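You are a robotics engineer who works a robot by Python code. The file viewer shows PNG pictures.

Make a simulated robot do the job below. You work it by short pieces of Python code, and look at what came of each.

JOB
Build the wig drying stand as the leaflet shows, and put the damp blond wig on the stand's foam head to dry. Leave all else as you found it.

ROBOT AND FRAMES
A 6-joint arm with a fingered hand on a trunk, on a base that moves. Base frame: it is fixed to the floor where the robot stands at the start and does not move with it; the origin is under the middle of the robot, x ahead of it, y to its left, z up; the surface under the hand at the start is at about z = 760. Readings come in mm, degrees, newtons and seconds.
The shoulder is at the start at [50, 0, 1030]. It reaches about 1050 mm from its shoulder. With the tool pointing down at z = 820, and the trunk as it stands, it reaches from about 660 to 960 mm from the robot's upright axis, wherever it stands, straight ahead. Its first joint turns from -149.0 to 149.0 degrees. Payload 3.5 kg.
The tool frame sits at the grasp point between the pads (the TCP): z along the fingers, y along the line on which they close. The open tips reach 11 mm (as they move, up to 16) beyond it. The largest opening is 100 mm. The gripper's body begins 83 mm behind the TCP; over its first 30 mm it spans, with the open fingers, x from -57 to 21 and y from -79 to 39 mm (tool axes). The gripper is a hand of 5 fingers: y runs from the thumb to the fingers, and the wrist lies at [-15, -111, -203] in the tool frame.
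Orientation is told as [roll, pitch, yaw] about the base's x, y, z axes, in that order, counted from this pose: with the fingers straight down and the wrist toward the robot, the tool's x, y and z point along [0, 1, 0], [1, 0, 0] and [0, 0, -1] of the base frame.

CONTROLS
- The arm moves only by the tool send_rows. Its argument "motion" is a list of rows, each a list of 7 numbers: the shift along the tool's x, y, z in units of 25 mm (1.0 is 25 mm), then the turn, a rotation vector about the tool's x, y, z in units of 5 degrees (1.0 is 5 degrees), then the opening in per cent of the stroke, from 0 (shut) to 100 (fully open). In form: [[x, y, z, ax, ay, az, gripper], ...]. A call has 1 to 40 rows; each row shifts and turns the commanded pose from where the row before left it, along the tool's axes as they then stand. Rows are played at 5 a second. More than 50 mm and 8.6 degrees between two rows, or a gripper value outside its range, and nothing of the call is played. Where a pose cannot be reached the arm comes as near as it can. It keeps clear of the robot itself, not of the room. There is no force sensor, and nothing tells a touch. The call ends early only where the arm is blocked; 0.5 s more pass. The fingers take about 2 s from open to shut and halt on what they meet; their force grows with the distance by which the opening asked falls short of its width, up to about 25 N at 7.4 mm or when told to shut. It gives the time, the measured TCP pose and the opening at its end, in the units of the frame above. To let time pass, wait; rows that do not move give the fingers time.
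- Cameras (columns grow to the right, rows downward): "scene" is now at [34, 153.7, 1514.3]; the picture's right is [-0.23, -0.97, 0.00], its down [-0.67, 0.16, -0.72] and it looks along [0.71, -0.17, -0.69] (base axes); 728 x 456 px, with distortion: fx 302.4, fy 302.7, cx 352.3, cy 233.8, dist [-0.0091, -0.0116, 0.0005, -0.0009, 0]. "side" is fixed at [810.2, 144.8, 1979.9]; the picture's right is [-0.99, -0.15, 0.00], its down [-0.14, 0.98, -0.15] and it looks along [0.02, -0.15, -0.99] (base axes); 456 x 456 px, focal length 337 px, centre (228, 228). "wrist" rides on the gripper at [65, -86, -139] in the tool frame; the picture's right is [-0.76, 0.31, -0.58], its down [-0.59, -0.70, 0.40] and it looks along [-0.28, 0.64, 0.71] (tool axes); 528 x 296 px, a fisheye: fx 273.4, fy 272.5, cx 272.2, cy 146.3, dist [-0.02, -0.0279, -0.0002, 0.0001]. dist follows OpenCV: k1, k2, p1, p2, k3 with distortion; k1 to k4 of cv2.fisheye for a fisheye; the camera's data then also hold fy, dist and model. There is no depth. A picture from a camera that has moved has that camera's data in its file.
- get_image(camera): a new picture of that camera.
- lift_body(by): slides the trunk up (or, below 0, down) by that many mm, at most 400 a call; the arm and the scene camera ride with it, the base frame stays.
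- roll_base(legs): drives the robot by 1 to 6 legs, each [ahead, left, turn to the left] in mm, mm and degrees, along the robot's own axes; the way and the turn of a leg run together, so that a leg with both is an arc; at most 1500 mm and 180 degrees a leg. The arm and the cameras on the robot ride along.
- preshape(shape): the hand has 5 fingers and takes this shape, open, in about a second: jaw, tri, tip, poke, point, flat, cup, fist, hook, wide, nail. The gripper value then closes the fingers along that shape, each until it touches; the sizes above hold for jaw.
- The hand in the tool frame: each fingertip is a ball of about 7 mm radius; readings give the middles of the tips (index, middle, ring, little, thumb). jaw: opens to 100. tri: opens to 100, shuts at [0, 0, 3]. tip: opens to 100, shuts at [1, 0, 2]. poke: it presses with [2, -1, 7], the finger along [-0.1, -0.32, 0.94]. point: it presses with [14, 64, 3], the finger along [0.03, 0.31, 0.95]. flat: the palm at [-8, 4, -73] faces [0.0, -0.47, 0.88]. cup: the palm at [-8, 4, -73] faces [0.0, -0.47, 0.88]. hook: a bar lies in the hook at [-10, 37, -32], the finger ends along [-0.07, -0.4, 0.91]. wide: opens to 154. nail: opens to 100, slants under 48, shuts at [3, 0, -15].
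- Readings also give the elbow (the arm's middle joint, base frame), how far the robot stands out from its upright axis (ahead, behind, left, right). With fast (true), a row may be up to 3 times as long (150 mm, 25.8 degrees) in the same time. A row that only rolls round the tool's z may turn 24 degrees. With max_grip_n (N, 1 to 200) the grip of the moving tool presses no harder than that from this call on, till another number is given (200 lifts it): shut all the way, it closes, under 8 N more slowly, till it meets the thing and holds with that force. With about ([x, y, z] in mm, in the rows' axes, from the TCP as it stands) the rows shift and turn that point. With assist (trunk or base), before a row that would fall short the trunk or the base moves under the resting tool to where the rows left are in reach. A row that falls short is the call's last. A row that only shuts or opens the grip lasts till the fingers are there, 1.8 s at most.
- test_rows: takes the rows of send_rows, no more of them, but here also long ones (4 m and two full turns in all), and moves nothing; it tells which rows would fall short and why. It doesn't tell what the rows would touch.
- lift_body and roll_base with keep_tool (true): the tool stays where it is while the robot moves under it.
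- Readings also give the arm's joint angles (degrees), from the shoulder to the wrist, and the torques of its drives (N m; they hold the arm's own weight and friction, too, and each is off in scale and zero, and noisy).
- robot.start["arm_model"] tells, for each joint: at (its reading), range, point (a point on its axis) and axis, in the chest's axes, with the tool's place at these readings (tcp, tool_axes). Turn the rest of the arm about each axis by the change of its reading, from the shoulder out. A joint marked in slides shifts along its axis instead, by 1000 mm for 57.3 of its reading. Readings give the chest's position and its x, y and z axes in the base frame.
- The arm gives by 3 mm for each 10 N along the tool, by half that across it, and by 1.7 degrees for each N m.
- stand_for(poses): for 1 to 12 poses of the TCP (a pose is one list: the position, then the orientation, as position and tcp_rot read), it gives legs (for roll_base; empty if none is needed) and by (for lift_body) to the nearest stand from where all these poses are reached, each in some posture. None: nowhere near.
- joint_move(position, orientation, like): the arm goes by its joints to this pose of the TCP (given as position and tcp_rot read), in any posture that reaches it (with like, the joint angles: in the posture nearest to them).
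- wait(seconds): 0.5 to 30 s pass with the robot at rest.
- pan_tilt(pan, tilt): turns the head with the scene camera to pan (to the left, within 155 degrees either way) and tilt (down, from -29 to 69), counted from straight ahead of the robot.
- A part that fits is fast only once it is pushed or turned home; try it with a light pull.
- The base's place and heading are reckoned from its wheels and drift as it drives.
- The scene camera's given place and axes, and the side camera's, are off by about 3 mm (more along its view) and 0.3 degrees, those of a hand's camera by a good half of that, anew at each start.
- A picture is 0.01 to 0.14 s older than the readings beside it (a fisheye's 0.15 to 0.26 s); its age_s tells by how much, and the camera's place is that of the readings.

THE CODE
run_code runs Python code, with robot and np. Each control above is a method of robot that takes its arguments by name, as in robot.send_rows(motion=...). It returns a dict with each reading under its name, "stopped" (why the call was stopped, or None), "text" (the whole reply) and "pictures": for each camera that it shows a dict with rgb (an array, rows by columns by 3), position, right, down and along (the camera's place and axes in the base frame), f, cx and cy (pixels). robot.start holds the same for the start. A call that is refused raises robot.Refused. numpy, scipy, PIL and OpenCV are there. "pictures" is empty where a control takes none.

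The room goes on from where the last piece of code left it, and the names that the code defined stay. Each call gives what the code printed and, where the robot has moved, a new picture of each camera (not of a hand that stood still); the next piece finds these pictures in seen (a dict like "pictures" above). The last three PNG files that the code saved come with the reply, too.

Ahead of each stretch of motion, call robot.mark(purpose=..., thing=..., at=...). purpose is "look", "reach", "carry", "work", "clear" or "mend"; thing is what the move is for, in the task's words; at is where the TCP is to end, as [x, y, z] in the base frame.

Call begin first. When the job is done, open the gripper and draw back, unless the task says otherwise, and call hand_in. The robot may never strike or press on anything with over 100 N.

Request:
begin()

```text
The code runs in /workdir/runs/start0.
time_s: 0.0
position: [599.0, 439.2, 1014.6]
tcp_rot: [-0.1, 0.0, 0.0]
gripper_width: 100.0
shape: jaw
fingertips: [[5.5, 55.4, -0.4], [-11.6, 57.2, 4.1], [-28.3, 57.1, 0.2], [-43.3, 53.0, -20.6], [-0.1, -58.0, 2.9]]
joint angles: [-43.9, 107.1, 0.0, 9.0, -25.1, -79.6, 42.4]
joint torques: [0.55, 16.81, -0.87, 6.64, -0.53, 0.75, -0.02]
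elbow: [421.4, 358.6, 1188.9]
trunk travel left (down, up): [-525.0, 185.0]
robot x, y, heading: [-2.4, -0.7, -0.1]
stands out: [670.0, 310.0, 524.0, 310.0]
chest position: [-1.0, 1.5, 1029.6]
chest axes: [[1.0, 0.0, 0.0008], [0.0, 1.0, -0.0016], [-0.0008, 0.0016, 1.0]]
head pan, tilt: [-13.2, 43.6]
at 0 s; pictures: scene, wrist, side
```

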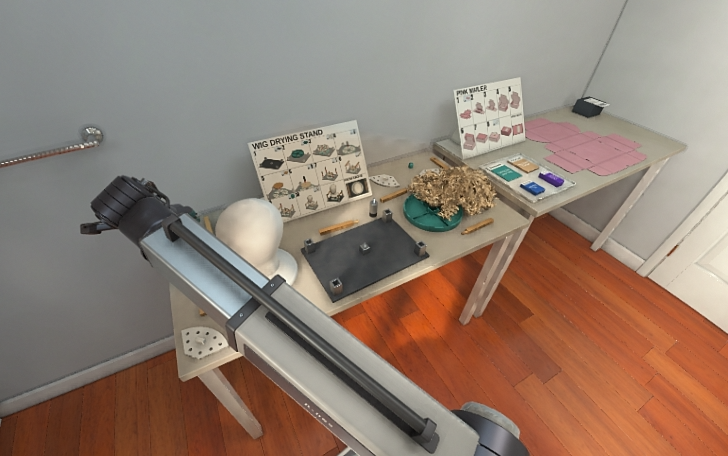

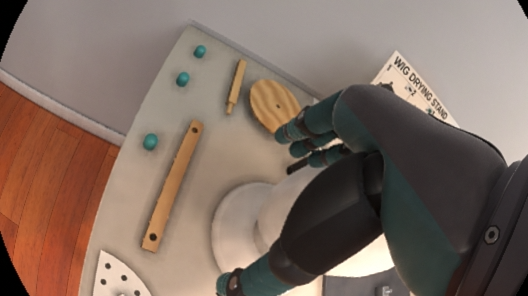

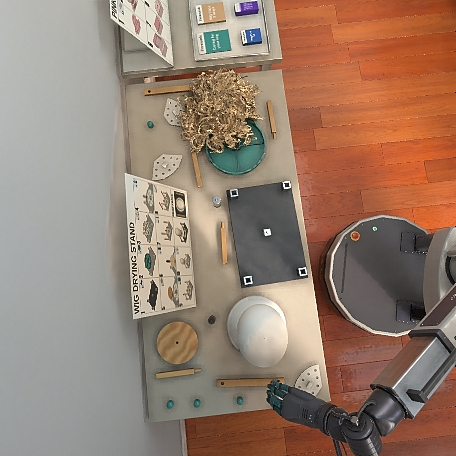

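```python
import numpy as np, cv2, json
from PIL import Image
print({k:v for k,v in robot.start.items() if k not in('pictures','text')})
P=robot.start['pictures']
for k,v in P.items():
    print(k,{a:b for a,b in v.items() if a!='rgb'})
def crop(rgb,box,s,name):
    im=Image.fromarray(rgb).crop(box)
    im=im.resize((int(im.width*s),int(im.height*s)),Image.LANCZOS); im.save(name); return im
crop(P['scene']['rgb'],(235,110,395,230),7,'a.png')
im=Image.fromarray(P['side']['rgb']).crop((115,165,205,325)).rotate(-90,expand=True); im.resize((im.width*7,im.height*7),Image.LANCZOS).save('b.png')
crop(P['side']['rgb'],(110,60,340,430),3.5,'c.png')
```

```text
{'stopped': None, 'time_s': 0.0, 'position': [599.0, 439.2, 1014.6], 'tcp_rot': [-0.1, 0.0, 0.0], 'gripper_width': 100.0, 'shape': 'jaw', 'fingertips': [[5.5, 55.4, -0.4], [-11.6, 57.2, 4.1], [-28.3, 57.1, 0.2], [-43.3, 53.0, -20.6], [-0.1, -58.0, 2.9]], 'joint angles': [-43.9, 107.1, 0.0, 9.0, -25.1, -79.6, 42.4], 'joint torques': [0.55, 16.81, -0.87, 6.64, -0.53, 0.75, -0.02], 'elbow': [421.4, 358.6, 1188.9], 'trunk travel left (down, up)': [-525.0, 185.0], 'robot x, y, heading': [-2.4, -0.7, -0.1], 'stands out': [670.0, 310.0, 524.0, 310.0], 'chest position': [-1.0, 1.5, 1029.6], 'chest axes': [[1.0, 0.0, 0.0008], [0.0, 1.0, -0.0016], [-0.0008, 0.0016, 1.0]], 'head pan, tilt': [-13.2, 43.6], 'arm_model': {'at': [-43.93, 107.1, 0.0, 9.0, -25.09, -79.65, 42.39], 'range': [[-147.0, 147.0], [38.0, 138.0], [0.0, 0.0], [0.0, 19.0], [-164.0, 164.0], [-115.0, 115.0], [-172.0, 172.0]], 'point': [[50.8, -1.4, -129.7], [50.9, -1.6, 0.3], [298.8, 236.9, 106.3], [420.7, 354.3, 158.4], [420.7, 354.3, 158.4], [489.6, 420.6, 187.9], [528.7, 420.7, 135.9]], 'axis': [[-0.0008, 0.0016, -1.0], [0.6938, -0.7201, -0.0017], [0.0, 0.0, 0.0], [0.6886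, 0.6627, 0.2945], [0.6886, 0.6627, 0.2945], [0.5389, -0.7393, 0.4037], [0.6011, 0.0017, -0.7992]], 'slides': [False, False, False, True, False, False, False], 'tcp': [600.6, 436.0, -15.1], 'tool_axes': [[-0.0001, 1.0, 0.0021], [1.0, 0.0001, -0.0009], [-0.0009, 0.0021, -1.0]]}}
scene {'position': array([  34. ,  153.7, 1514.3]), 'right': array([-0.2282, -0.9736,  0.0014]), 'down': array([-0.6711,  0.1563, -0.7247]), 'along': array([ 0.7053, -0.1663, -0.6891]), 'f': 302.4, 'cx': 352.3, 'cy': 233.8, 'fy': 302.7, 'dist': array([-0.0091, -0.0116,  0.0005, -0.0009,  0.    ]), 'model': 'radial', 'age_s': 0.052}
wrist {'position': array([ 511.8,  505.5, 1151.8]), 'right': array([ 0.3066, -0.7547,  0.58  ]), 'down': array([-0.7019, -0.5908, -0.3979]), 'along': array([ 0.643 , -0.2851, -0.7109]), 'f': 273.4, 'cx': 272.2, 'cy': 146.3, 'fy': 272.5, 'dist': array([-0.02  , -0.0279, -0.0002,  0.0001]), 'model': 'fisheye', 'age_s': 0.188}
side {'position': array([ 810.2,  144.8, 1979.9]), 'right': array([-0.9892, -0.1463,  0.    ]), 'down': array([-0.1446,  0.9779, -0.151 ]), 'along': array([ 0.0221, -0.1494, -0.9885]), 'f': 336.8, 'cx': 228.0, 'cy': 228.0, 'age_s': 0.09}
at 0 s; pictures: a.png, b.png, c.png
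```

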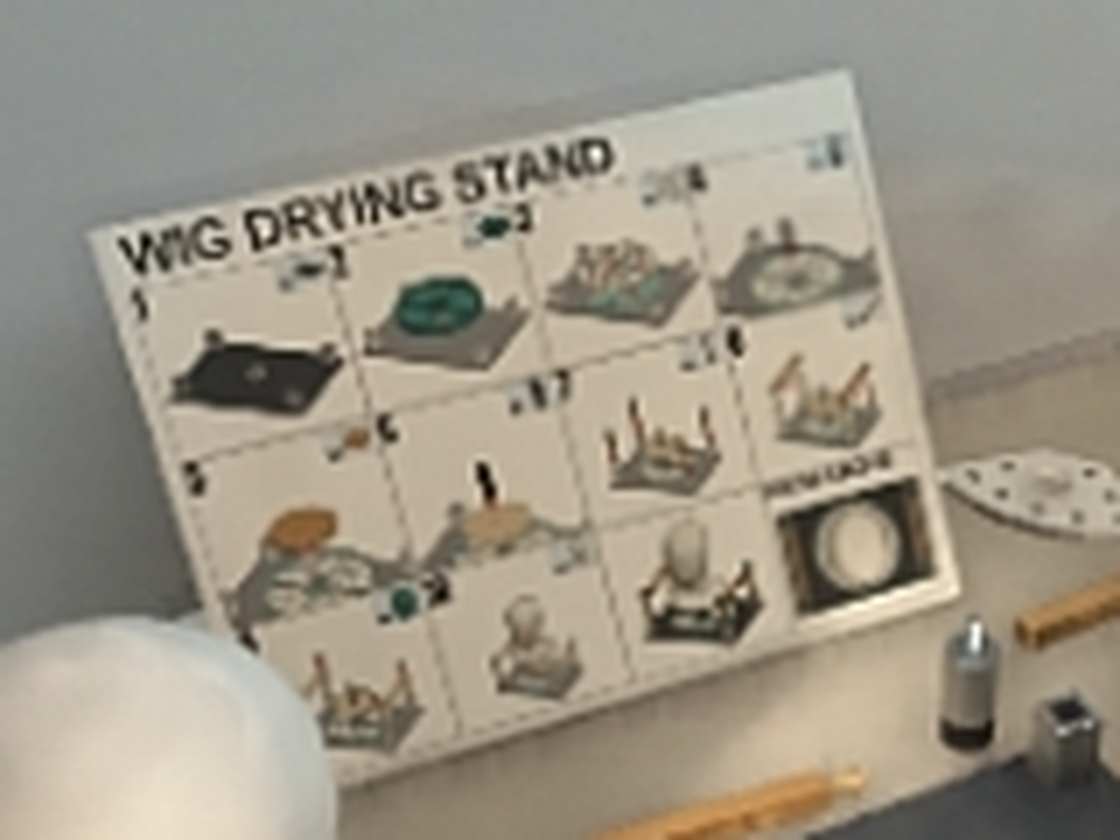

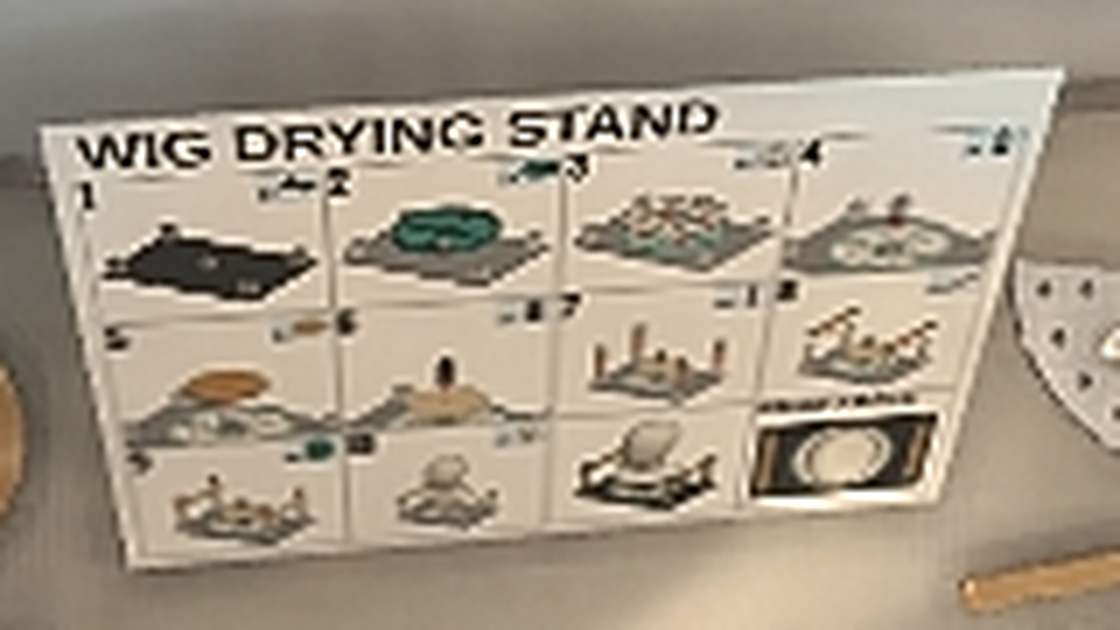

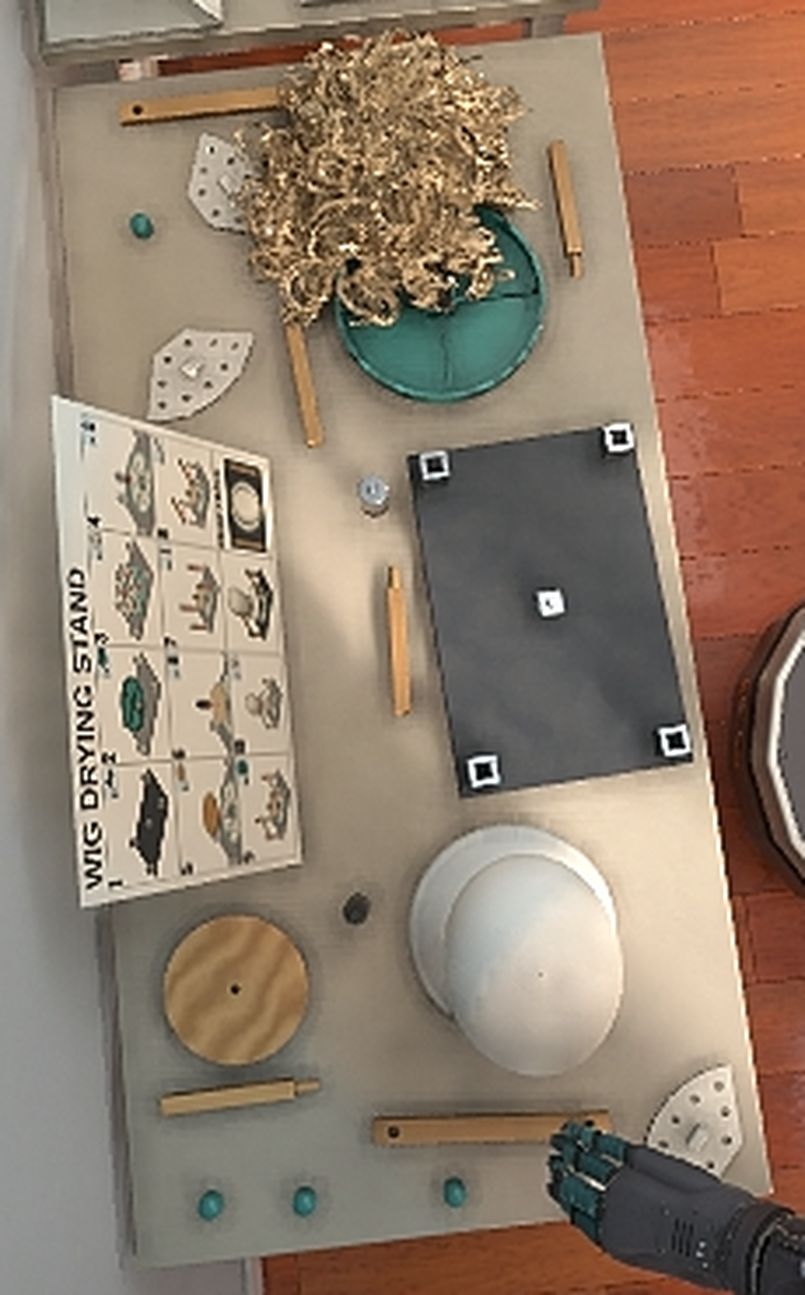

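```python
crop(P['scene']['rgb'],(360,140,540,260),7,'a.png')
crop(P['scene']['rgb'],(160,180,440,380),4.5,'b.png')
crop(P['wrist']['rgb'],(0,0,528,296),2.5,'c.png')
```

```text
at 0 s; pictures: a.png, b.png, c.png
```

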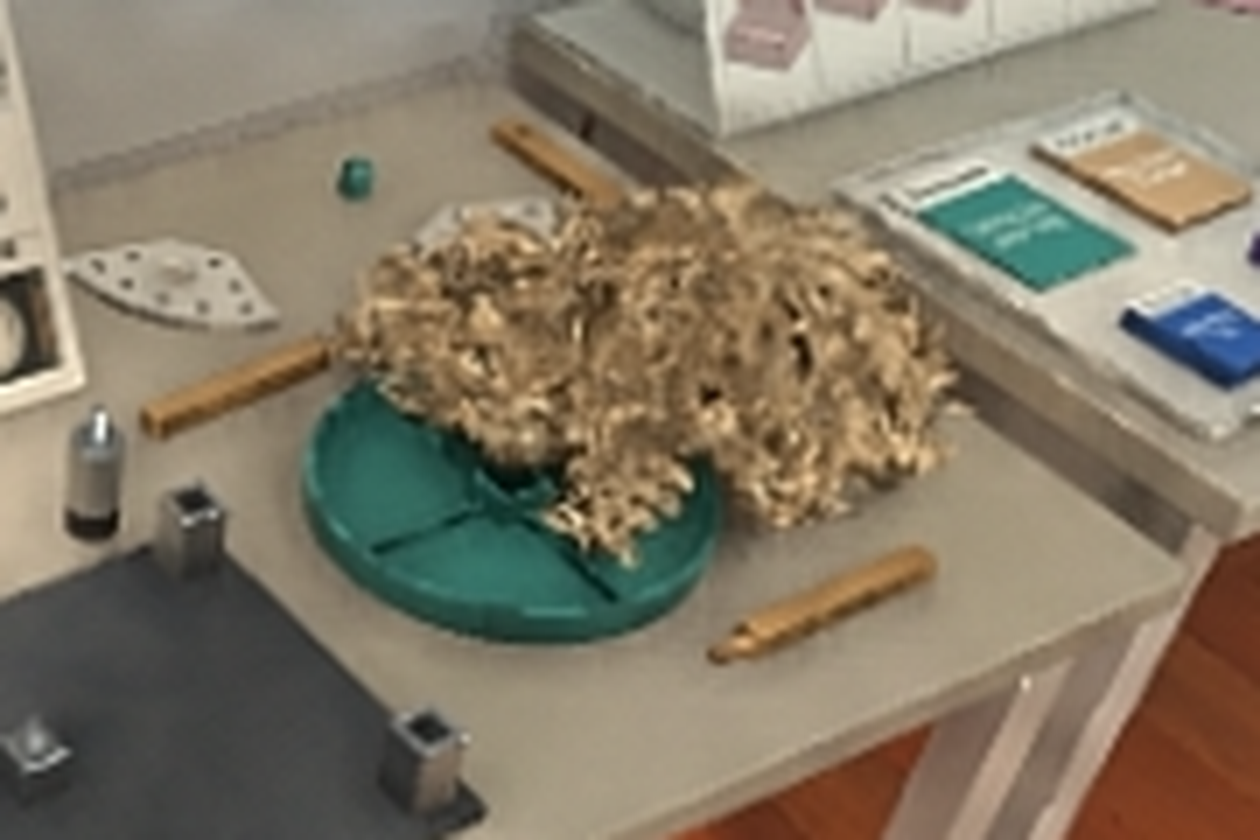

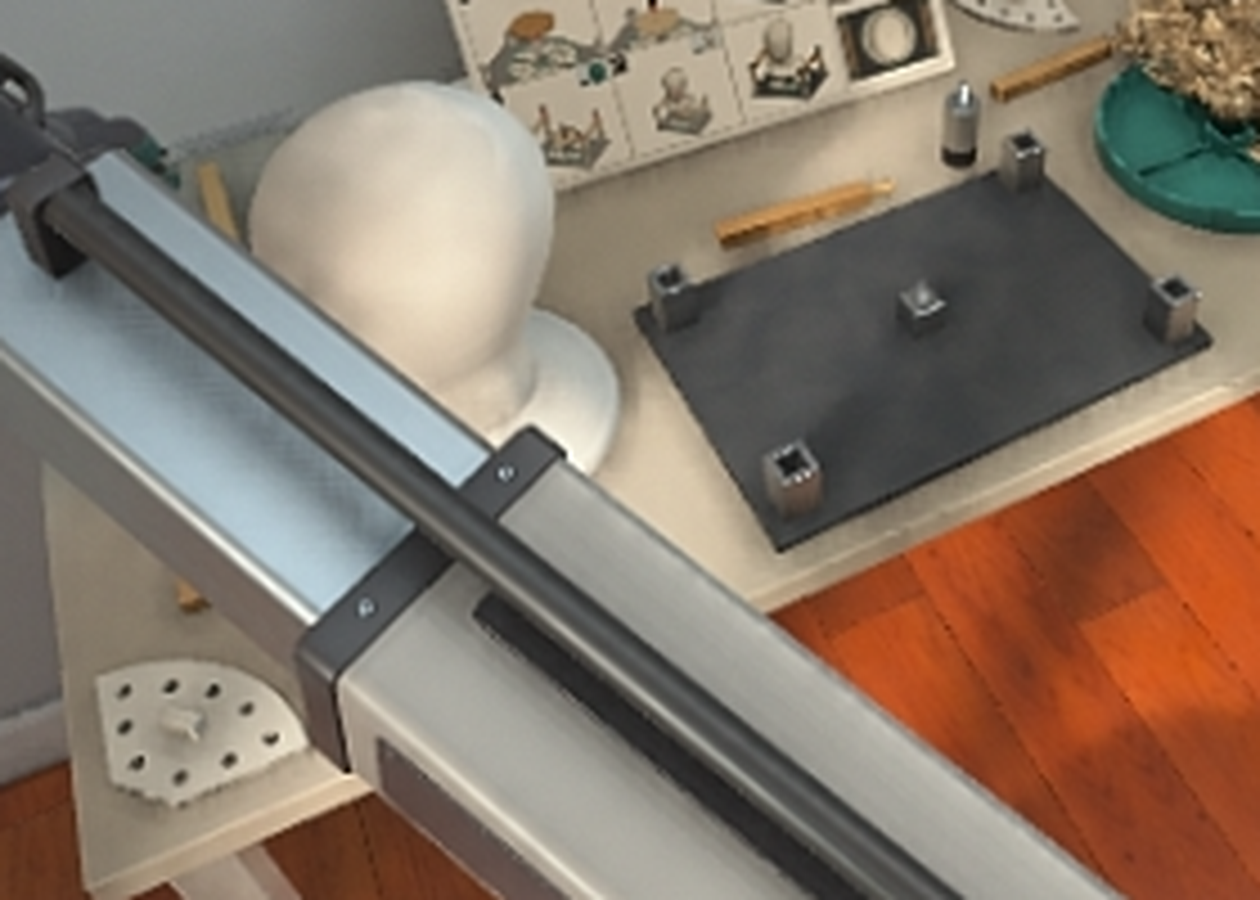

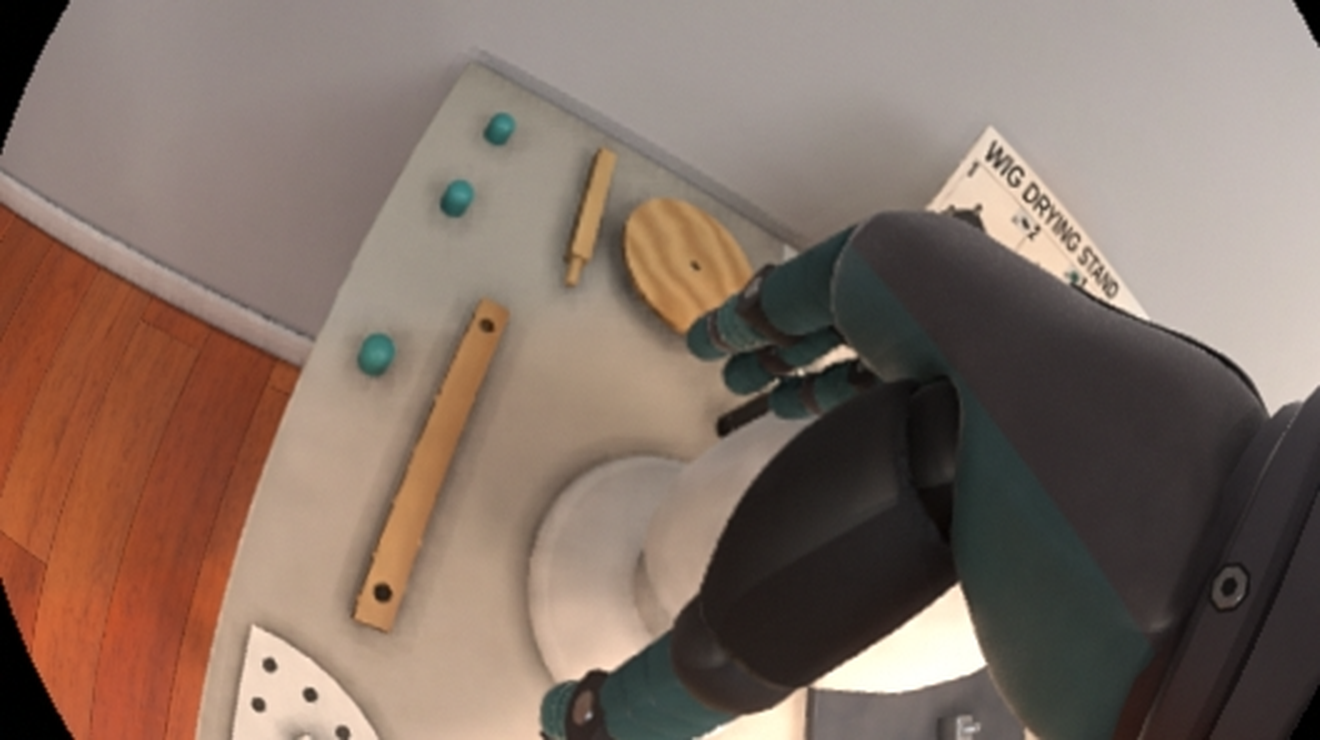

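```python
from scipy.spatial.transform import Rotation as Rot
from scipy.optimize import least_squares
import pickle, time
np.set_printoptions(precision=1,suppress=True,linewidth=160)
R0=np.array([[0,1,0],[1,0,0],[0,0,-1.]]).T
def rpy2R(r): return Rot.from_euler('xyz',r,degrees=True).as_matrix()@R0
def R2rpy(R): return Rot.from_matrix(R@R0.T).as_euler('xyz',degrees=True)
def camR(c):
    M=np.array([c['right'],c['down'],c['along']],float)
    u,s,vt=np.linalg.svd(M); return u@vt
def proj(c,Pw):
    Pw=np.atleast_2d(np.array(Pw,float)); X=(Pw-np.array(c['position']))@camR(c).T
    fx=c['f'];fy=c.get('fy',fx);m=c.get('model')
    if m=='fisheye':
        r=np.hypot(X[:,0],X[:,1]);th=np.arctan2(r,X[:,2]);k=c['dist']
        td=th*(1+k[0]*th**2+k[1]*th**4+k[2]*th**6+k[3]*th**8)
        x=X[:,0]/np.maximum(r,1e-9)*td;y=X[:,1]/np.maximum(r,1e-9)*td
    else:
        x=X[:,0]/X[:,2];y=X[:,1]/X[:,2]
        if m=='radial':
            k1,k2,p1,p2,k3=c['dist'];r2=x*x+y*y;f=1+k1*r2+k2*r2*r2+k3*r2**3
            x,y=x*f+2*p1*x*y+p2*(r2+2*x*x),y*f+p1*(r2+2*y*y)+2*p2*x*y
    return np.stack([fx*x+c['cx'],fy*y+c['cy']],1)
def ray(c,px):
    fx=c['f'];fy=c.get('fy',fx);m=c.get('model')
    x=(px[0]-c['cx'])/fx;y=(px[1]-c['cy'])/fy
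    if m=='fisheye':
        td=np.hypot(x,y);th=td;k=c['dist']
        for i in range(30): th=td/(1+k[0]*th**2+k[1]*th**4+k[2]*th**6+k[3]*th**8)
        d=np.array([x/max(td,1e-9)*np.sin(th),y/max(td,1e-9)*np.sin(th),np.cos(th)])
    else:
        if m=='radial':
            k1,k2,p1,p2,k3=c['dist'];x0,y0=x,y
            for i in range(30):
                r2=x*x+y*y;f=1+k1*r2+k2*r2*r2+k3*r2**3
                x,y=(x0-2*p1*x*y-p2*(r2+2*x*x))/f,(y0-p1*(r2+2*y*y)-2*p2*x*y)/f
        d=np.array([x,y,1.]);d/=np.linalg.norm(d)
    return np.array(c['position'],float),camR(c).T@d
def onz(c,px,z):
    o,d=ray(c,px);return o+d*(z-o[2])/d[2]
def tri(obs):
    A=np.zeros((3,3));b=np.zeros(3);rs=[ray(c,p) for c,p in obs]
    for o,d in rs:
        M=np.eye(3)-np.outer(d,d);A+=M;b+=M@o
    X=np.linalg.solve(A,b)
    return X,np.array([np.linalg.norm(np.cross(X-o,d)) for o,d in rs])
from PIL import ImageDraw
def zoom(c,box,s,name,pts=None,lines=None,grid=True,gamma=1.0,step=None):
    rgb=c['rgb'] if isinstance(c,dict) else c
    if gamma!=1: rgb=(255*(rgb/255.)**gamma).astype(np.uint8)
    box=[int(round(b)) for b in box]
    im=Image.fromarray(rgb).crop(box); im=im.resize((int(im.width*s),int(im.height*s)),Image.BICUBIC)
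    d=ImageDraw.Draw(im)
    T=lambda p:((p[0]+.5-box[0])*s,(p[1]+.5-box[1])*s)
    if grid:
        st=step or (10 if s>=5 else 20 if s>=2.5 else 50)
        for x in range(-(-box[0]//st)*st,box[2],st):
            X=T((x,0))[0];d.line([X,0,X,8],fill=(255,255,0));d.text((X+2,8),str(x),fill=(255,255,0))
            for y in range(-(-box[1]//st)*st,box[3],st):
                Y=T((0,y))[1];d.ellipse([X-1,Y-1,X+1,Y+1],fill=(255,255,0))
        for y in range(-(-box[1]//st)*st,box[3],st):
            Y=T((0,y))[1];d.line([0,Y,8,Y],fill=(255,255,0));d.text((10,Y-5),str(y),fill=(255,255,0))
    if pts is not None:
        for p in proj(c,pts):
            X,Y=T(p);d.line([X-4,Y,X+4,Y],fill=(255,0,0));d.line([X,Y-4,X,Y+4],fill=(255,0,0))
    if lines is not None:
        for L in lines:
            d.line([T(p) for p in proj(c,L)],fill=(255,0,255))
    if name: im.save(name)
    return im
S0=P['scene'];T0=P['side'];W0=P['wrist']
zoom(S0,(290,190,440,310),8,'a.png');zoom(T0,(205,170,320,295),8,'b.png')
```

```text
at 0 s; pictures: a.png, b.png
```

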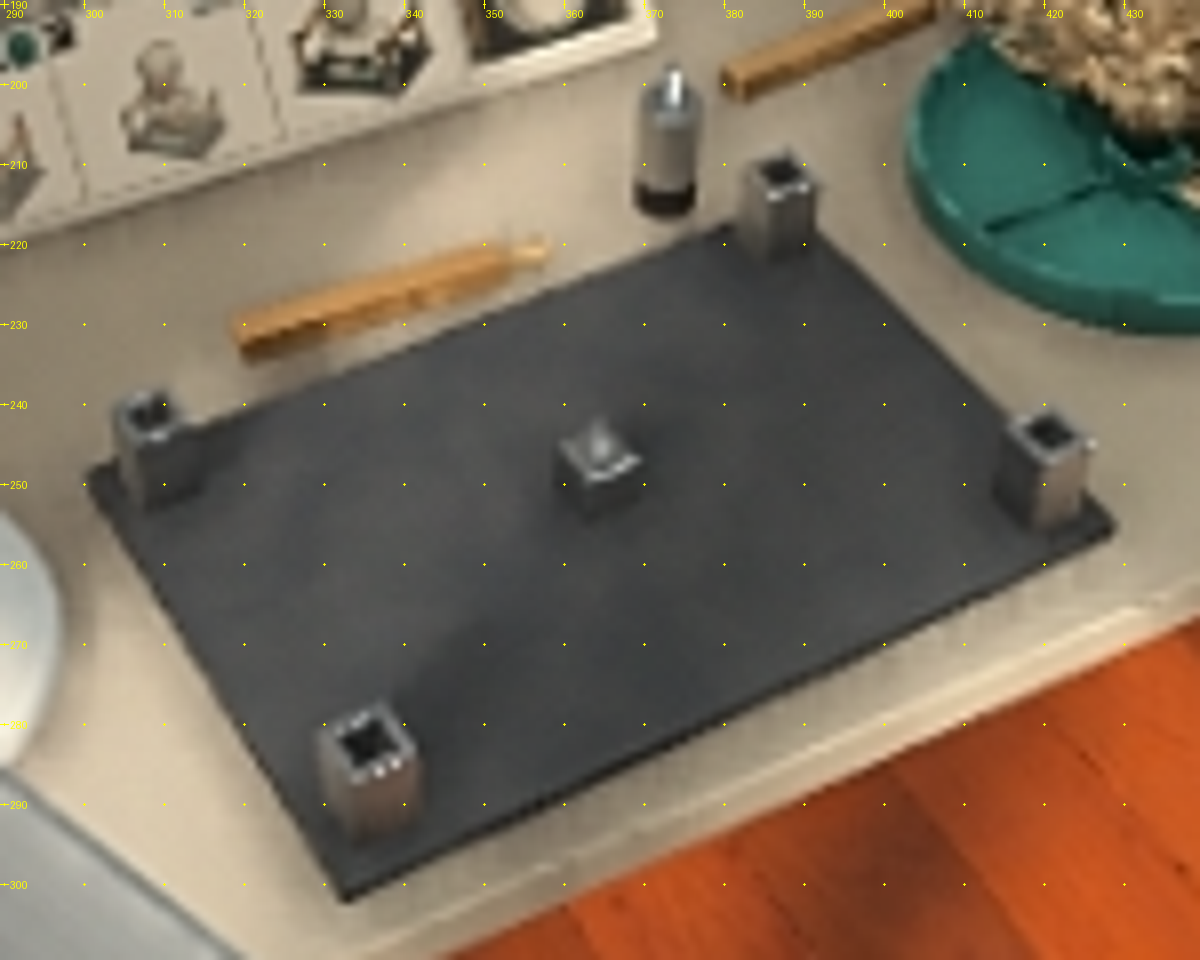

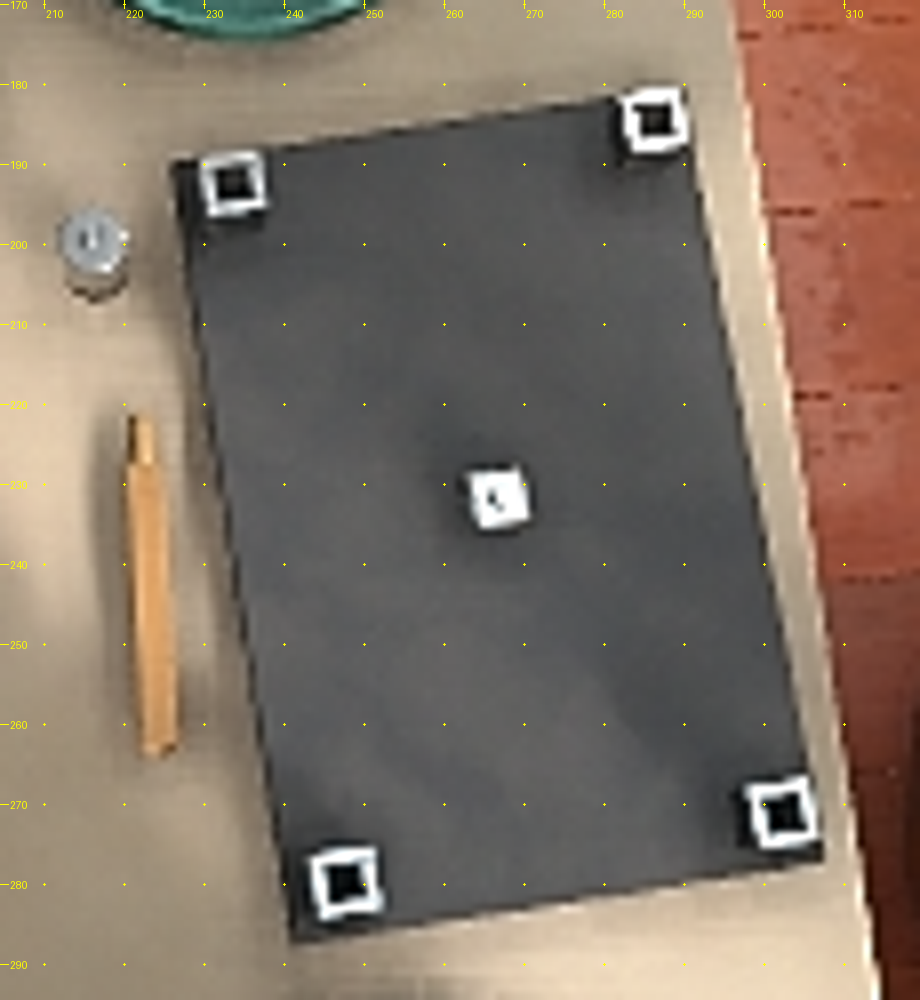

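```python
def U(box,s,X,Y): return (box[0]+X/s-.5,box[1]+Y/s-.5)
a=lambda X,Y:U((290,190),8,X,Y); b=lambda X,Y:U((205,170),8,X,Y)
for n,p,q in [('FL',a(148,414),b(345,882)),('NL',a(367,741),b(783,812)),('FR',a(779,172),b(233,184)),('NR',a(1049,432),b(654,119)),('boss',a(599,455),b(499,498)),
  ('cNL',a(345,900),b(826,861)),('cFL',a(85,474),b(292,943)),('cNR',a(1116,522),b(688,88)),('col',a(672,100),b(93,240))]:
    print(n,*tri([(S0,p),(T0,q)]))
a=lambda X,Y:U((235,110),7,X,Y); c=lambda X,Y:U((110,60),3.5,X,Y)
for n,p,q in [('leafTL',a(85,232),c(82,907)),('leafTR',a(848,68),c(52,397)),('leafBR',a(962,595),c(272,457))]:
    print(n,*tri([(S0,p),(T0,q)]))
for n,q in dict(t1=(603,33),t2=(775,1200),t3=(135,1268),t4=(55,88),leafBL=(302,863),disc=(235,989),pin=(356,909),head=(515,930),tray=(440,298),wig=(390,170),sec1=(192,367),sec2=(228,185),sec3=(698,1136),ball1=(142,225),ball2=(211,1204),ball3=(304,1201),ball4=(454,1192),railA=(394,1132),railB=(136,110)).items():
    print(n,onz(T0,c(*q),765))
# rectified top view
def ortho(c,x0,x1,y0,y1,z,s):
    # image: right = -y, down = -x
    ys=np.arange(y1,y0,-1/s);xs=np.arange(x1,x0,-1/s)
    Y,X=np.meshgrid(ys,xs);p=proj(c,np.stack([X.ravel(),Y.ravel(),np.full(X.size,z)],1)).astype(np.float32)
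    return cv2.remap(c['rgb'],p[:,0].reshape(X.shape),p[:,1].reshape(X.shape),cv2.INTER_CUBIC)
def orthoS(c,x0,x1,y0,y1,z,s,name,st=50,pts=None,lines=None,gamma=1):
    o=ortho(c,x0,x1,y0,y1,z,s)
    if gamma!=1:o=(255*(o/255.)**gamma).astype(np.uint8)
    im=Image.fromarray(o);d=ImageDraw.Draw(im)
    T=lambda p:((y1-p[1])*s,(x1-p[0])*s)
    for y in range(-(-int(y0)//st)*st,int(y1),st):
        d.text((T((0,y))[0]-8,0),str(y),fill=(255,255,0))
        for x in range(-(-int(x0)//st)*st,int(x1),st):
            X,Y=T((x,y));d.ellipse([X-1,Y-1,X+1,Y+1],fill=(255,255,0))
    for x in range(-(-int(x0)//st)*st,int(x1),st): d.text((0,T((x,0))[1]-5),str(x),fill=(255,255,0))
    if pts is not None:
        for p in pts:
            X,Y=T(p);d.line([X-4,Y,X+4,Y],fill=(255,0,0));d.line([X,Y-4,X,Y+4],fill=(255,0,0))
    if lines is not None:
        for L in lines:d.line([T(p) for p in L],fill=(255,0,255))
    if name: im.save(name)
    return im
orthoS(T0,500,1250,-720,680,765,1.1,'a.png');orthoS(S0,500,1250,-720,680,765,1.1,'b.png')
```

```text
FL [743.9 135.1 819.3] [0.9 0.9]
NL [562.5  78.9 818.1] [0.4 0.4]
FR [ 834.7 -161.8  818.1] [2.1 2.1]
NR [ 653.4 -218.5  816.6] [1.5 1.5]
boss [698.3 -42.1 799.5] [1.7 1.7]
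cNL [530.9  94.9 769.8] [0.4 0.4]
cFL [760.8 164.3 773.7] [1.1 1.1]
cNR [ 634.3 -247.6  776. ] [1. 1.]
col [ 892.  -127.1  822.1] [2.6 2.6]
leafTL [1052.7  286.5 1028.9] [1.6 1.6]
leafTR [1155.6 -119.7 1028.6] [3.6 3.6]
leafBR [1007.1 -157.7  769.9] [1.3 1.3]
t1 [ 720.7 -695.8  765. ]
t2 [405.8 500.3 765. ]
t3 [1006.4  650.9  765. ]
t4 [1317. -540.  765.]
leafBL [908.9 253.1 765. ]
disc [955.1 383.3 765. ]
pin [848.2 289.7 765. ]
head [688.  286.6 765. ]
tray [ 857.1 -359.2  765. ]
wig [ 932.8 -497.9  765. ]
sec1 [1109.3 -243.1  765. ]
sec2 [1106.5 -454.4  765. ]
sec3 [485.8 453.1 765. ]
ball1 [1191.7 -394.6  765. ]
ball2 [944.2 583.6 765. ]
ball3 [855.8 567.8 765. ]
ball4 [713.6 538.5 765. ]
railA [779.2 492.8 765. ]
railB [1222.8 -527.2  765. ]
at 0 s; pictures: a.png, b.png
```

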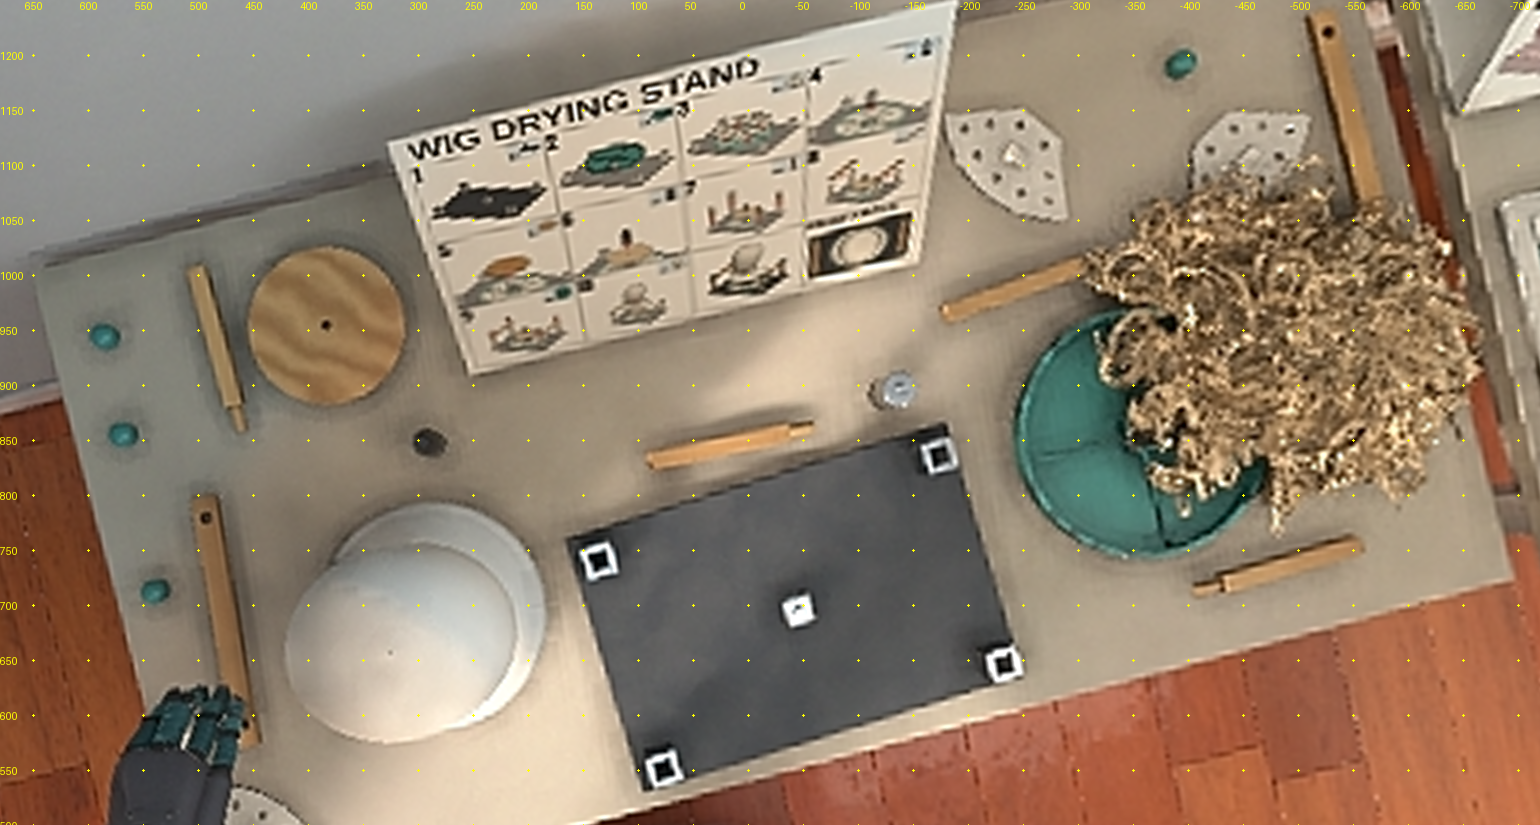

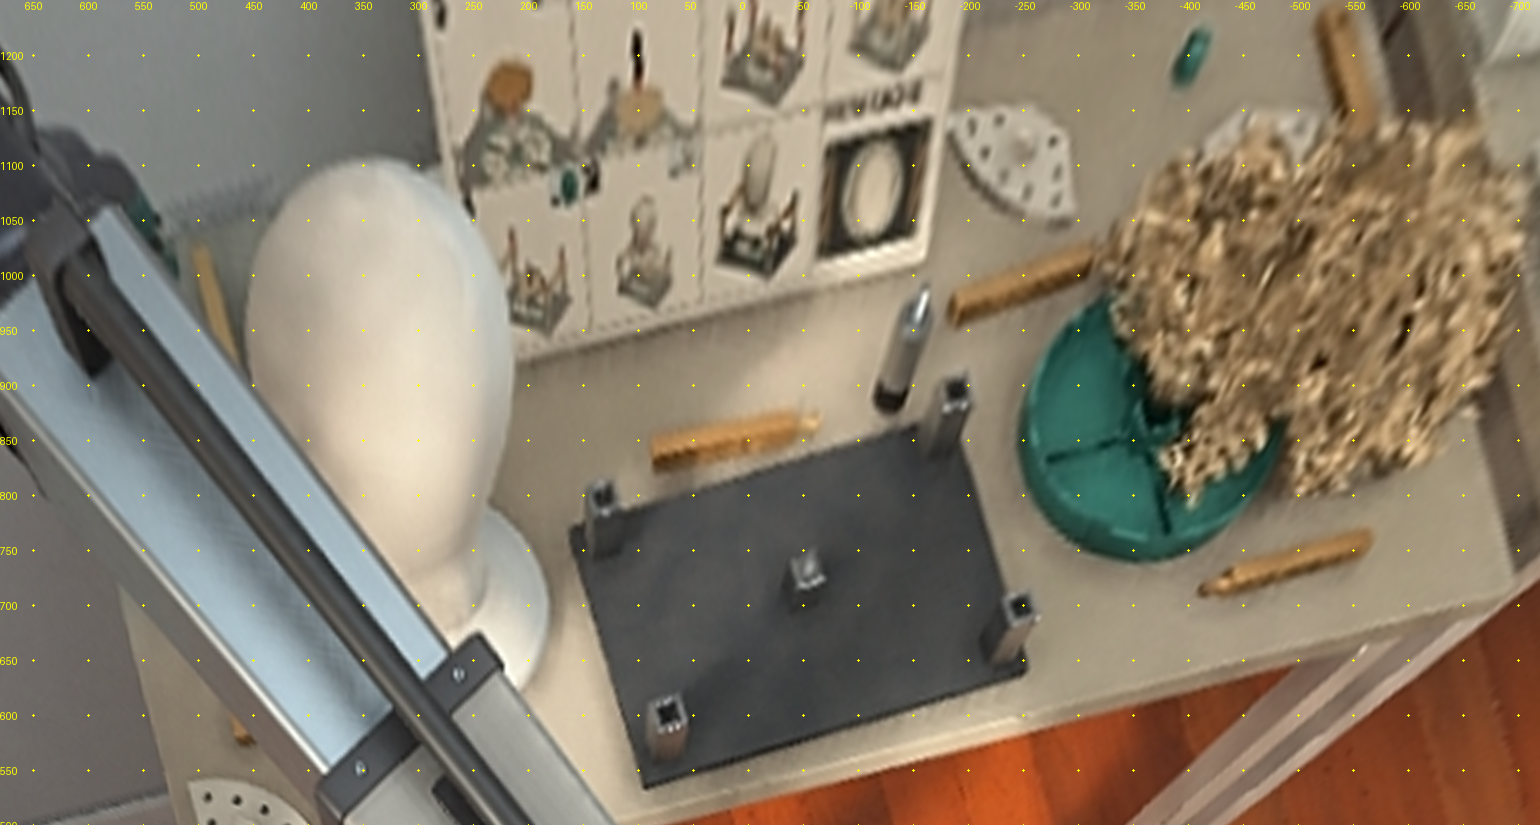

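```python
AM=robot.start['arm_model']
def fk_chest(q):
    # returns tcp, R, joint points in chest axes
    Rm=np.eye(3);t=np.zeros(3);pts=[]
    for i in range(7):
        p=np.array(AM['point'][i]);ax=np.array(AM['axis'][i],float);dq=q[i]-AM['at'][i]
        if np.linalg.norm(ax)>0:
            ax/=np.linalg.norm(ax)
            if AM['slides'][i]: t=t+Rm@(ax*dq*1000/57.3)
            else:
                Ri=Rot.from_rotvec(ax*np.radians(dq)).as_matrix()
                t=t+Rm@(p-Ri@p);Rm=Rm@Ri
        pts.append(Rm@p+t)
    return Rm@np.array(AM['tcp'])+t,Rm@np.array(AM['tool_axes']).T,np.array(pts)
ST=dict(robot.start)
def chest(st=None):
    st=st or ST
    return np.array(st['chest position']),np.array(st['chest axes']).T
def mkchest(x,y,h,z): return np.array([x,y,z]),Rot.from_euler('z',h,degrees=True).as_matrix()
def fk(q,ch=None):
    c,Rc=ch or chest();p,R,pts=fk_chest(q);return c+Rc@p,Rc@R,c+pts@Rc.T
IDX=[0,1,3,4,5,6];RG=np.array(AM['range'])
def ik(p,R,q0=None,ch=None,free=False):
    q0=np.array(q0 if q0 is not None else ST['joint angles'],float)
    def f(x):
        q=q0.copy();q[IDX]=x;pp,RR,_=fk(q,ch)
        return np.r_[pp-p,Rot.from_matrix(RR@R.T).as_rotvec()*300]
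    lo,hi=(RG[IDX,0],RG[IDX,1]) if not free else (RG[IDX,0]-60,RG[IDX,1]+60)
    r=least_squares(f,np.clip(q0[IDX],lo+1e-3,hi-1e-3),bounds=(lo,hi))
    q=q0.copy();q[IDX]=r.x;return q,np.linalg.norm(r.fun)
p,R,pts=fk(ST['joint angles']);print(p,R2rpy(R));print(pts);print((pts-p)@R)
for z in (1000,1020,1040,1060,1080):print(z,onz(T0,c(540,974),z))
Rt=rpy2R(ST['tcp_rot']);CAMR=camR(W0)@Rt;CAMP=Rt.T@(W0['position']-np.array(ST['position']));print(CAMP);print(np.round(CAMR,3).tolist())
```

```text
[ 600.   437.3 1014.4] [ 0.1 -0.  -0. ]
[[  49.9   -0.1  899.9]
 [  49.9   -0.1 1029.9]
 [ 297.8  238.4 1135.8]
 [ 419.8  355.9 1187.8]
 [ 419.8  355.9 1187.8]
 [ 488.7  422.2 1217.2]
 [ 527.9  422.2 1165.3]]
[[-437.7 -550.1  113.7]
 [-437.5 -550.   -16.3]
 [-198.8 -302.  -121.8]
 [ -81.3 -180.1 -173.6]
 [ -81.3 -180.1 -173.6]
 [ -15.  -111.2 -202.9]
 [ -15.   -72.  -151. ]]
1000 [ 687.3  290.1 1000. ]
1020 [ 689.8  287.1 1020. ]
1040 [ 692.3  284.1 1040. ]
1060 [ 694.8  281.2 1060. ]
1080 [ 697.3  278.2 1080. ]
[  66.1  -87.2 -137.3]
[[-0.756, 0.307, -0.579], [-0.59, -0.702, 0.399], [-0.284, 0.643, 0.711]]
at 0 s; pictures: none, as the robot has not moved
```

```python
from scipy.spatial.transform import Slerp
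CMD={'p':np.array(ST['position'],float),'R':rpy2R(ST['tcp_rot']),'g':100.}
LOG=[]
def upd(r,sync=False):
    global ST
    ST=dict(ST);ST.update({k:v for k,v in r.items() if k!='pictures'})
    if sync or r.get('stopped'):
        CMD['p']=np.array(r['position'],float);CMD['R']=rpy2R(r['tcp_rot'])
    LOG.append({k:v for k,v in r.items() if k not in('pictures','text')})
    return r
def show(r=None):
    r=r or ST
    p=np.array(r['position']);R=rpy2R(r['tcp_rot'])
    print('t',r['time_s'],'stop',r.get('stopped'),'pos',p,'rot',r['tcp_rot'],'w',r['gripper_width'],'| err',p-CMD['p'],np.degrees(Rot.from_matrix(R@CMD['R'].T).as_rotvec()),'q',r['joint angles'],'base',r['robot x, y, heading'],'chz',r['chest position'][2])
def plan(wps,v=35.,w=6.5,blend=40.,ease=True,start=None):
    """wps: list of (p,R,g); None keeps. returns list of poses per row"""
    s0=start or (CMD['p'],CMD['R'],CMD['g'])
    ps=[np.array(s0[0],float)];Rs=[s0[1]];gs=[s0[2]]
    for wp in wps:
        p,R,g=(list(wp)+[None,None])[:3]
        ps.append(ps[-1] if p is None else np.array(p,float));Rs.append(Rs[-1] if R is None else (R if np.ndim(R)==2 else rpy2R(R)));gs.append(gs[-1] if g is None else g)
    ps=np.array(ps);rr=Rot.from_matrix(np.array(Rs))
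    seg=[max(np.linalg.norm(ps[i+1]-ps[i])/v,np.degrees((rr[i+1]*rr[i].inv()).magnitude())/w,1e-3) for i in range(len(ps)-1)]
    T=np.r_[0,np.cumsum(seg)];sl=Slerp(T,rr)
    def raw(t):
        t=np.atleast_1d(t);return np.stack([np.interp(t,T,ps[:,k]) for k in range(3)],1)
    def pos(t):
        for i in range(1,len(T)-1):
            h=min(blend/v,seg[i-1]/2,seg[i]/2)
            if h>0 and abs(t-T[i])<h:
                u=(t-T[i]+h)/(2*h);A,B=raw([T[i]-h,T[i]+h]);return (1-u)**2*A+2*u*(1-u)*ps[i]+u*u*B
        return raw(t)[0]
    n=int(np.ceil(T[-1]+(1.5 if ease and T[-1]>1.5 else 0)-1e-6));n=max(n,1)
    wt=np.ones(n)
    if ease and n>=4: wt[0]=wt[-1]=.45;wt[1]=wt[-2]=.8
    ts=np.minimum(np.cumsum(wt)/wt.sum()*T[-1],T[-1])
    return [(pos(t),sl(t).as_matrix(),float(np.interp(t,T,gs))) for t in ts]
def torows(poses,start=None):
    p,R=(start or (CMD['p'],CMD['R']))[:2];rows=[]
    for q,Q,g in poses:
        rows.append([*(R.T@(q-p)/25),*(np.degrees(Rot.from_matrix(R.T@Q).as_rotvec())/5),g]);p,R=q,Q
    return [[float(x) for x in r] for r in rows]
def simq(poses,q0=None,ch=None):
    q=np.array(q0 if q0 is not None else ST['joint angles']);out=[];err=[]
    for p,R,g in poses:
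        q,e=ik(p,R,q,ch);out.append(q);err.append(e)
    return np.array(out),np.array(err)
def check(wps,**k):
    ps=plan(wps,**k);qs,e=simq(ps);print(len(ps),'rows; max ik err %.1f'%e.max(),'qmin',qs.min(0),'qmax',qs.max(0),'max step',np.abs(np.diff(np.vstack([ST['joint angles'],qs]),axis=0)).max(0),'end',qs[-1]);return ps,qs
def play(poses,**kw):
    for i in range(0,len(poses),40):
        ch=poses[i:i+40];r=robot.send_rows(motion=torows(ch),**kw)
        CMD['p'],CMD['R'],CMD['g']=ch[-1];show(r);upd(r)
        if r.get('stopped'):print(r['text'][:600]);break
    return r
def go(wps,kw={},**k): return play(plan(wps,**k),**kw)
PICS=[]
def pic(cam):
    r=robot.get_image(camera=cam);c=dict(r['pictures'][cam]);c['st']=dict(ST);c['cam']=cam;PICS.append(c);return c
def mark(pu,th,at): robot.mark(purpose=pu,thing=th,at=[float(x) for x in at])
def wcam(p,R):
    c=dict(W0);M=CAMR@R.T;c['position']=p+R@CAMP;c['right'],c['down'],c['along']=M;return c
LTL=np.array([1052.7,286.5,1028.9]);LTR=np.array([1155.6,-119.7,1028.6]);LBR=np.array([1007.1,-157.7,769.9]);LBL=LTL+LBR-LTR
def leaf(u,v):return LTL+u*(LTR-LTL)+v*(LBL-LTL)
vd=CAMR.T@np.array([-np.sin(.42),0,np.cos(.42)]);print(vd*100)
for u in (.25,.75):
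  for rpy in ([0,-25,0],[0,-25,15],[-10,-25,15],[10,-25,15]):
    R=rpy2R(rpy);p=leaf(u,.55)-R@vd*265-R@CAMP
    q,e=ik(p,R);n=np.cross(LBL-LTL,LTR-LTL);n/=np.linalg.norm(n)
    print(u,rpy,p,q,round(e,1),'view',R@vd*100,'clear',(p+R@np.array([0,67,11])-LTL)@n)
    print(proj(wcam(p,R),[leaf(a_,b_) for a_ in (u-.25,u+.25) for b_ in (0.1,1)]).round().tolist())
```

```text
[ 4.9 46.2 88.5]
0.25 [0, -25, 0] [923.7  85.  959.9] [ -5.8  95.5   0.   12.3  -9.2 -34.   10.4] 0.0 view [ 79.3   4.9 -60.7] clear 69.88620358539464
[[148.0, -25.0], [28.0, 214.0], [303.0, 85.0], [192.0, 285.0]]
0.25 [0, -25, 15] [946.6  68.8 959.9] [ -0.5  95.3   0.   14.   22.  -36.1 -25. ] 0.0 view [ 75.3  25.3 -60.7] clear 52.46045954494025
[[169.0, -16.0], [28.0, 188.0], [319.0, 104.0], [175.0, 299.0]]
0.25 [-10, -25, 15] [936.9  84.9 971. ] [ -4.6  96.3   0.   13.1   2.3 -33.6 -12.7] 0.0 view [ 79.1  10.3 -60.3] clear 62.89342011985672
[[185.0, -22.0], [18.0, 176.0], [314.0, 119.0], [160.0, 292.0]]
0.25 [10, -25, 15] [956.9  55.3 946.1] [  3.1  93.7   0.   15.2  38.5 -40.5 -34.2] 0.0 view [ 70.5  39.8 -58.7] clear 39.8892019897654
[[156.0, -8.0], [39.0, 200.0], [320.0, 86.0], [189.0, 306.0]]
0.75 [0, -25, 0] [ 975.1 -118.1  959.7] [ 10.2  95.1   0.   15.7  16.  -34.5 -18.1] 0.0 view [ 79.3   4.9 -60.7] clear 69.88620358539471
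[[148.0, -25.0], [28.0, 214.0], [303.0, 85.0], [192.0, 285.0]]
0.75 [0, -25, 15] [ 998.1 -134.3  959.7] [ 14.3  94.8   0.   18.3  39.1 -43.3 -45.4] 0.0 view [ 75.3  25.3 -60.7] clear 52.460459544940335
[[169.0, -16.0], [28.0, 188.0], [319.0, 104.0], [175.0, 299.0]]
0.75 [-10, -25, 15] [ 988.4 -118.2  970.8] [ 11.   95.8   0.   16.7  25.7 -36.9 -39.2] 0.0 view [ 79.1  10.3 -60.3] clear 62.89342011985661
[[185.0, -22.0], [18.0, 176.0], [314.0, 119.0], [160.0, 292.0]]
0.75 [10, -25, 15] [1008.3 -147.8  945.9] [ 16.9  93.1   0.   19.   49.7 -48.  -48.9] 16.6 view [ 70.5  39.8 -58.7] clear 39.88920198976548
[[156.0, -8.0], [39.0, 200.0], [320.0, 86.0], [189.0, 306.0]]
at 0 s; pictures: none, as the robot has not moved
```

```python
R=rpy2R([0,-28,0]);p=leaf(.27,.52)-R@vd*265-R@CAMP
wps=[([622,425,1085],[0,-3,0]),([790,175,1085],[0,-18,0]),(p,R)]
ps,qs=check(wps,blend=50)
print(p);print(robot.test_rows(motion=torows(ps))['text'][:300])
mark('look','leaflet',p);r=play(ps)
print(r['pictures'].keys())
L1=pic('wrist')
def rectleaf(c,u0,u1,v0,v1,s,name):
    W=np.linalg.norm(LTR-LTL);H=np.linalg.norm(LBL-LTL)
    us=np.arange(u0,u1,1/(W*s));vs=np.arange(v0,v1,1/(H*s));Uu,V=np.meshgrid(us,vs)
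    Pw=LTL+Uu.ravel()[:,None]*(LTR-LTL)+V.ravel()[:,None]*(LBL-LTL);p=proj(c,Pw).astype(np.float32)
    o=cv2.remap(c['rgb'],p[:,0].reshape(V.shape),p[:,1].reshape(V.shape),cv2.INTER_LANCZOS4);Image.fromarray(o).save(name)
rectleaf(L1,-.02,.8,0,1.02,4,'a.png')
```

```text
19 rows; max ik err 0.0 qmin [-43.8  95.1   0.    8.4 -25.7 -80.8  10.4] qmax [ -5.3 112.4   0.   12.   -9.5 -30.5  41.8] max step [3.  2.4 0.  0.7 1.7 4.3 2.5] end [ -5.3  95.1   0.   12.   -9.5 -30.5  10.4]
[926.4  78.  963.7]
every row is in reach
fingertips at the last pose, as now bent (base frame): [[976.0, 83.0, 988.0], [979.0, 66.0, 986.0], [978.0, 49.0, 989.0], [964.0, 34.0, 1006.0], [877.0, 77.0, 933.0]]
t 4.3 stop None pos [928.8  78.2 960.3] rot [-0.1, -27.7, 0.3] w 100.0 | err [ 2.4  0.2 -3.4] [-0.1  0.3  0.3] q [-5.1, 94.9, 0.0, 12.1, -8.7, -30.7, 9.6] base [-2.4, -0.7, -0.1] chz 1029.7
dict_keys([])
at 4 s; pictures: scene, wrist, side, a.png
```

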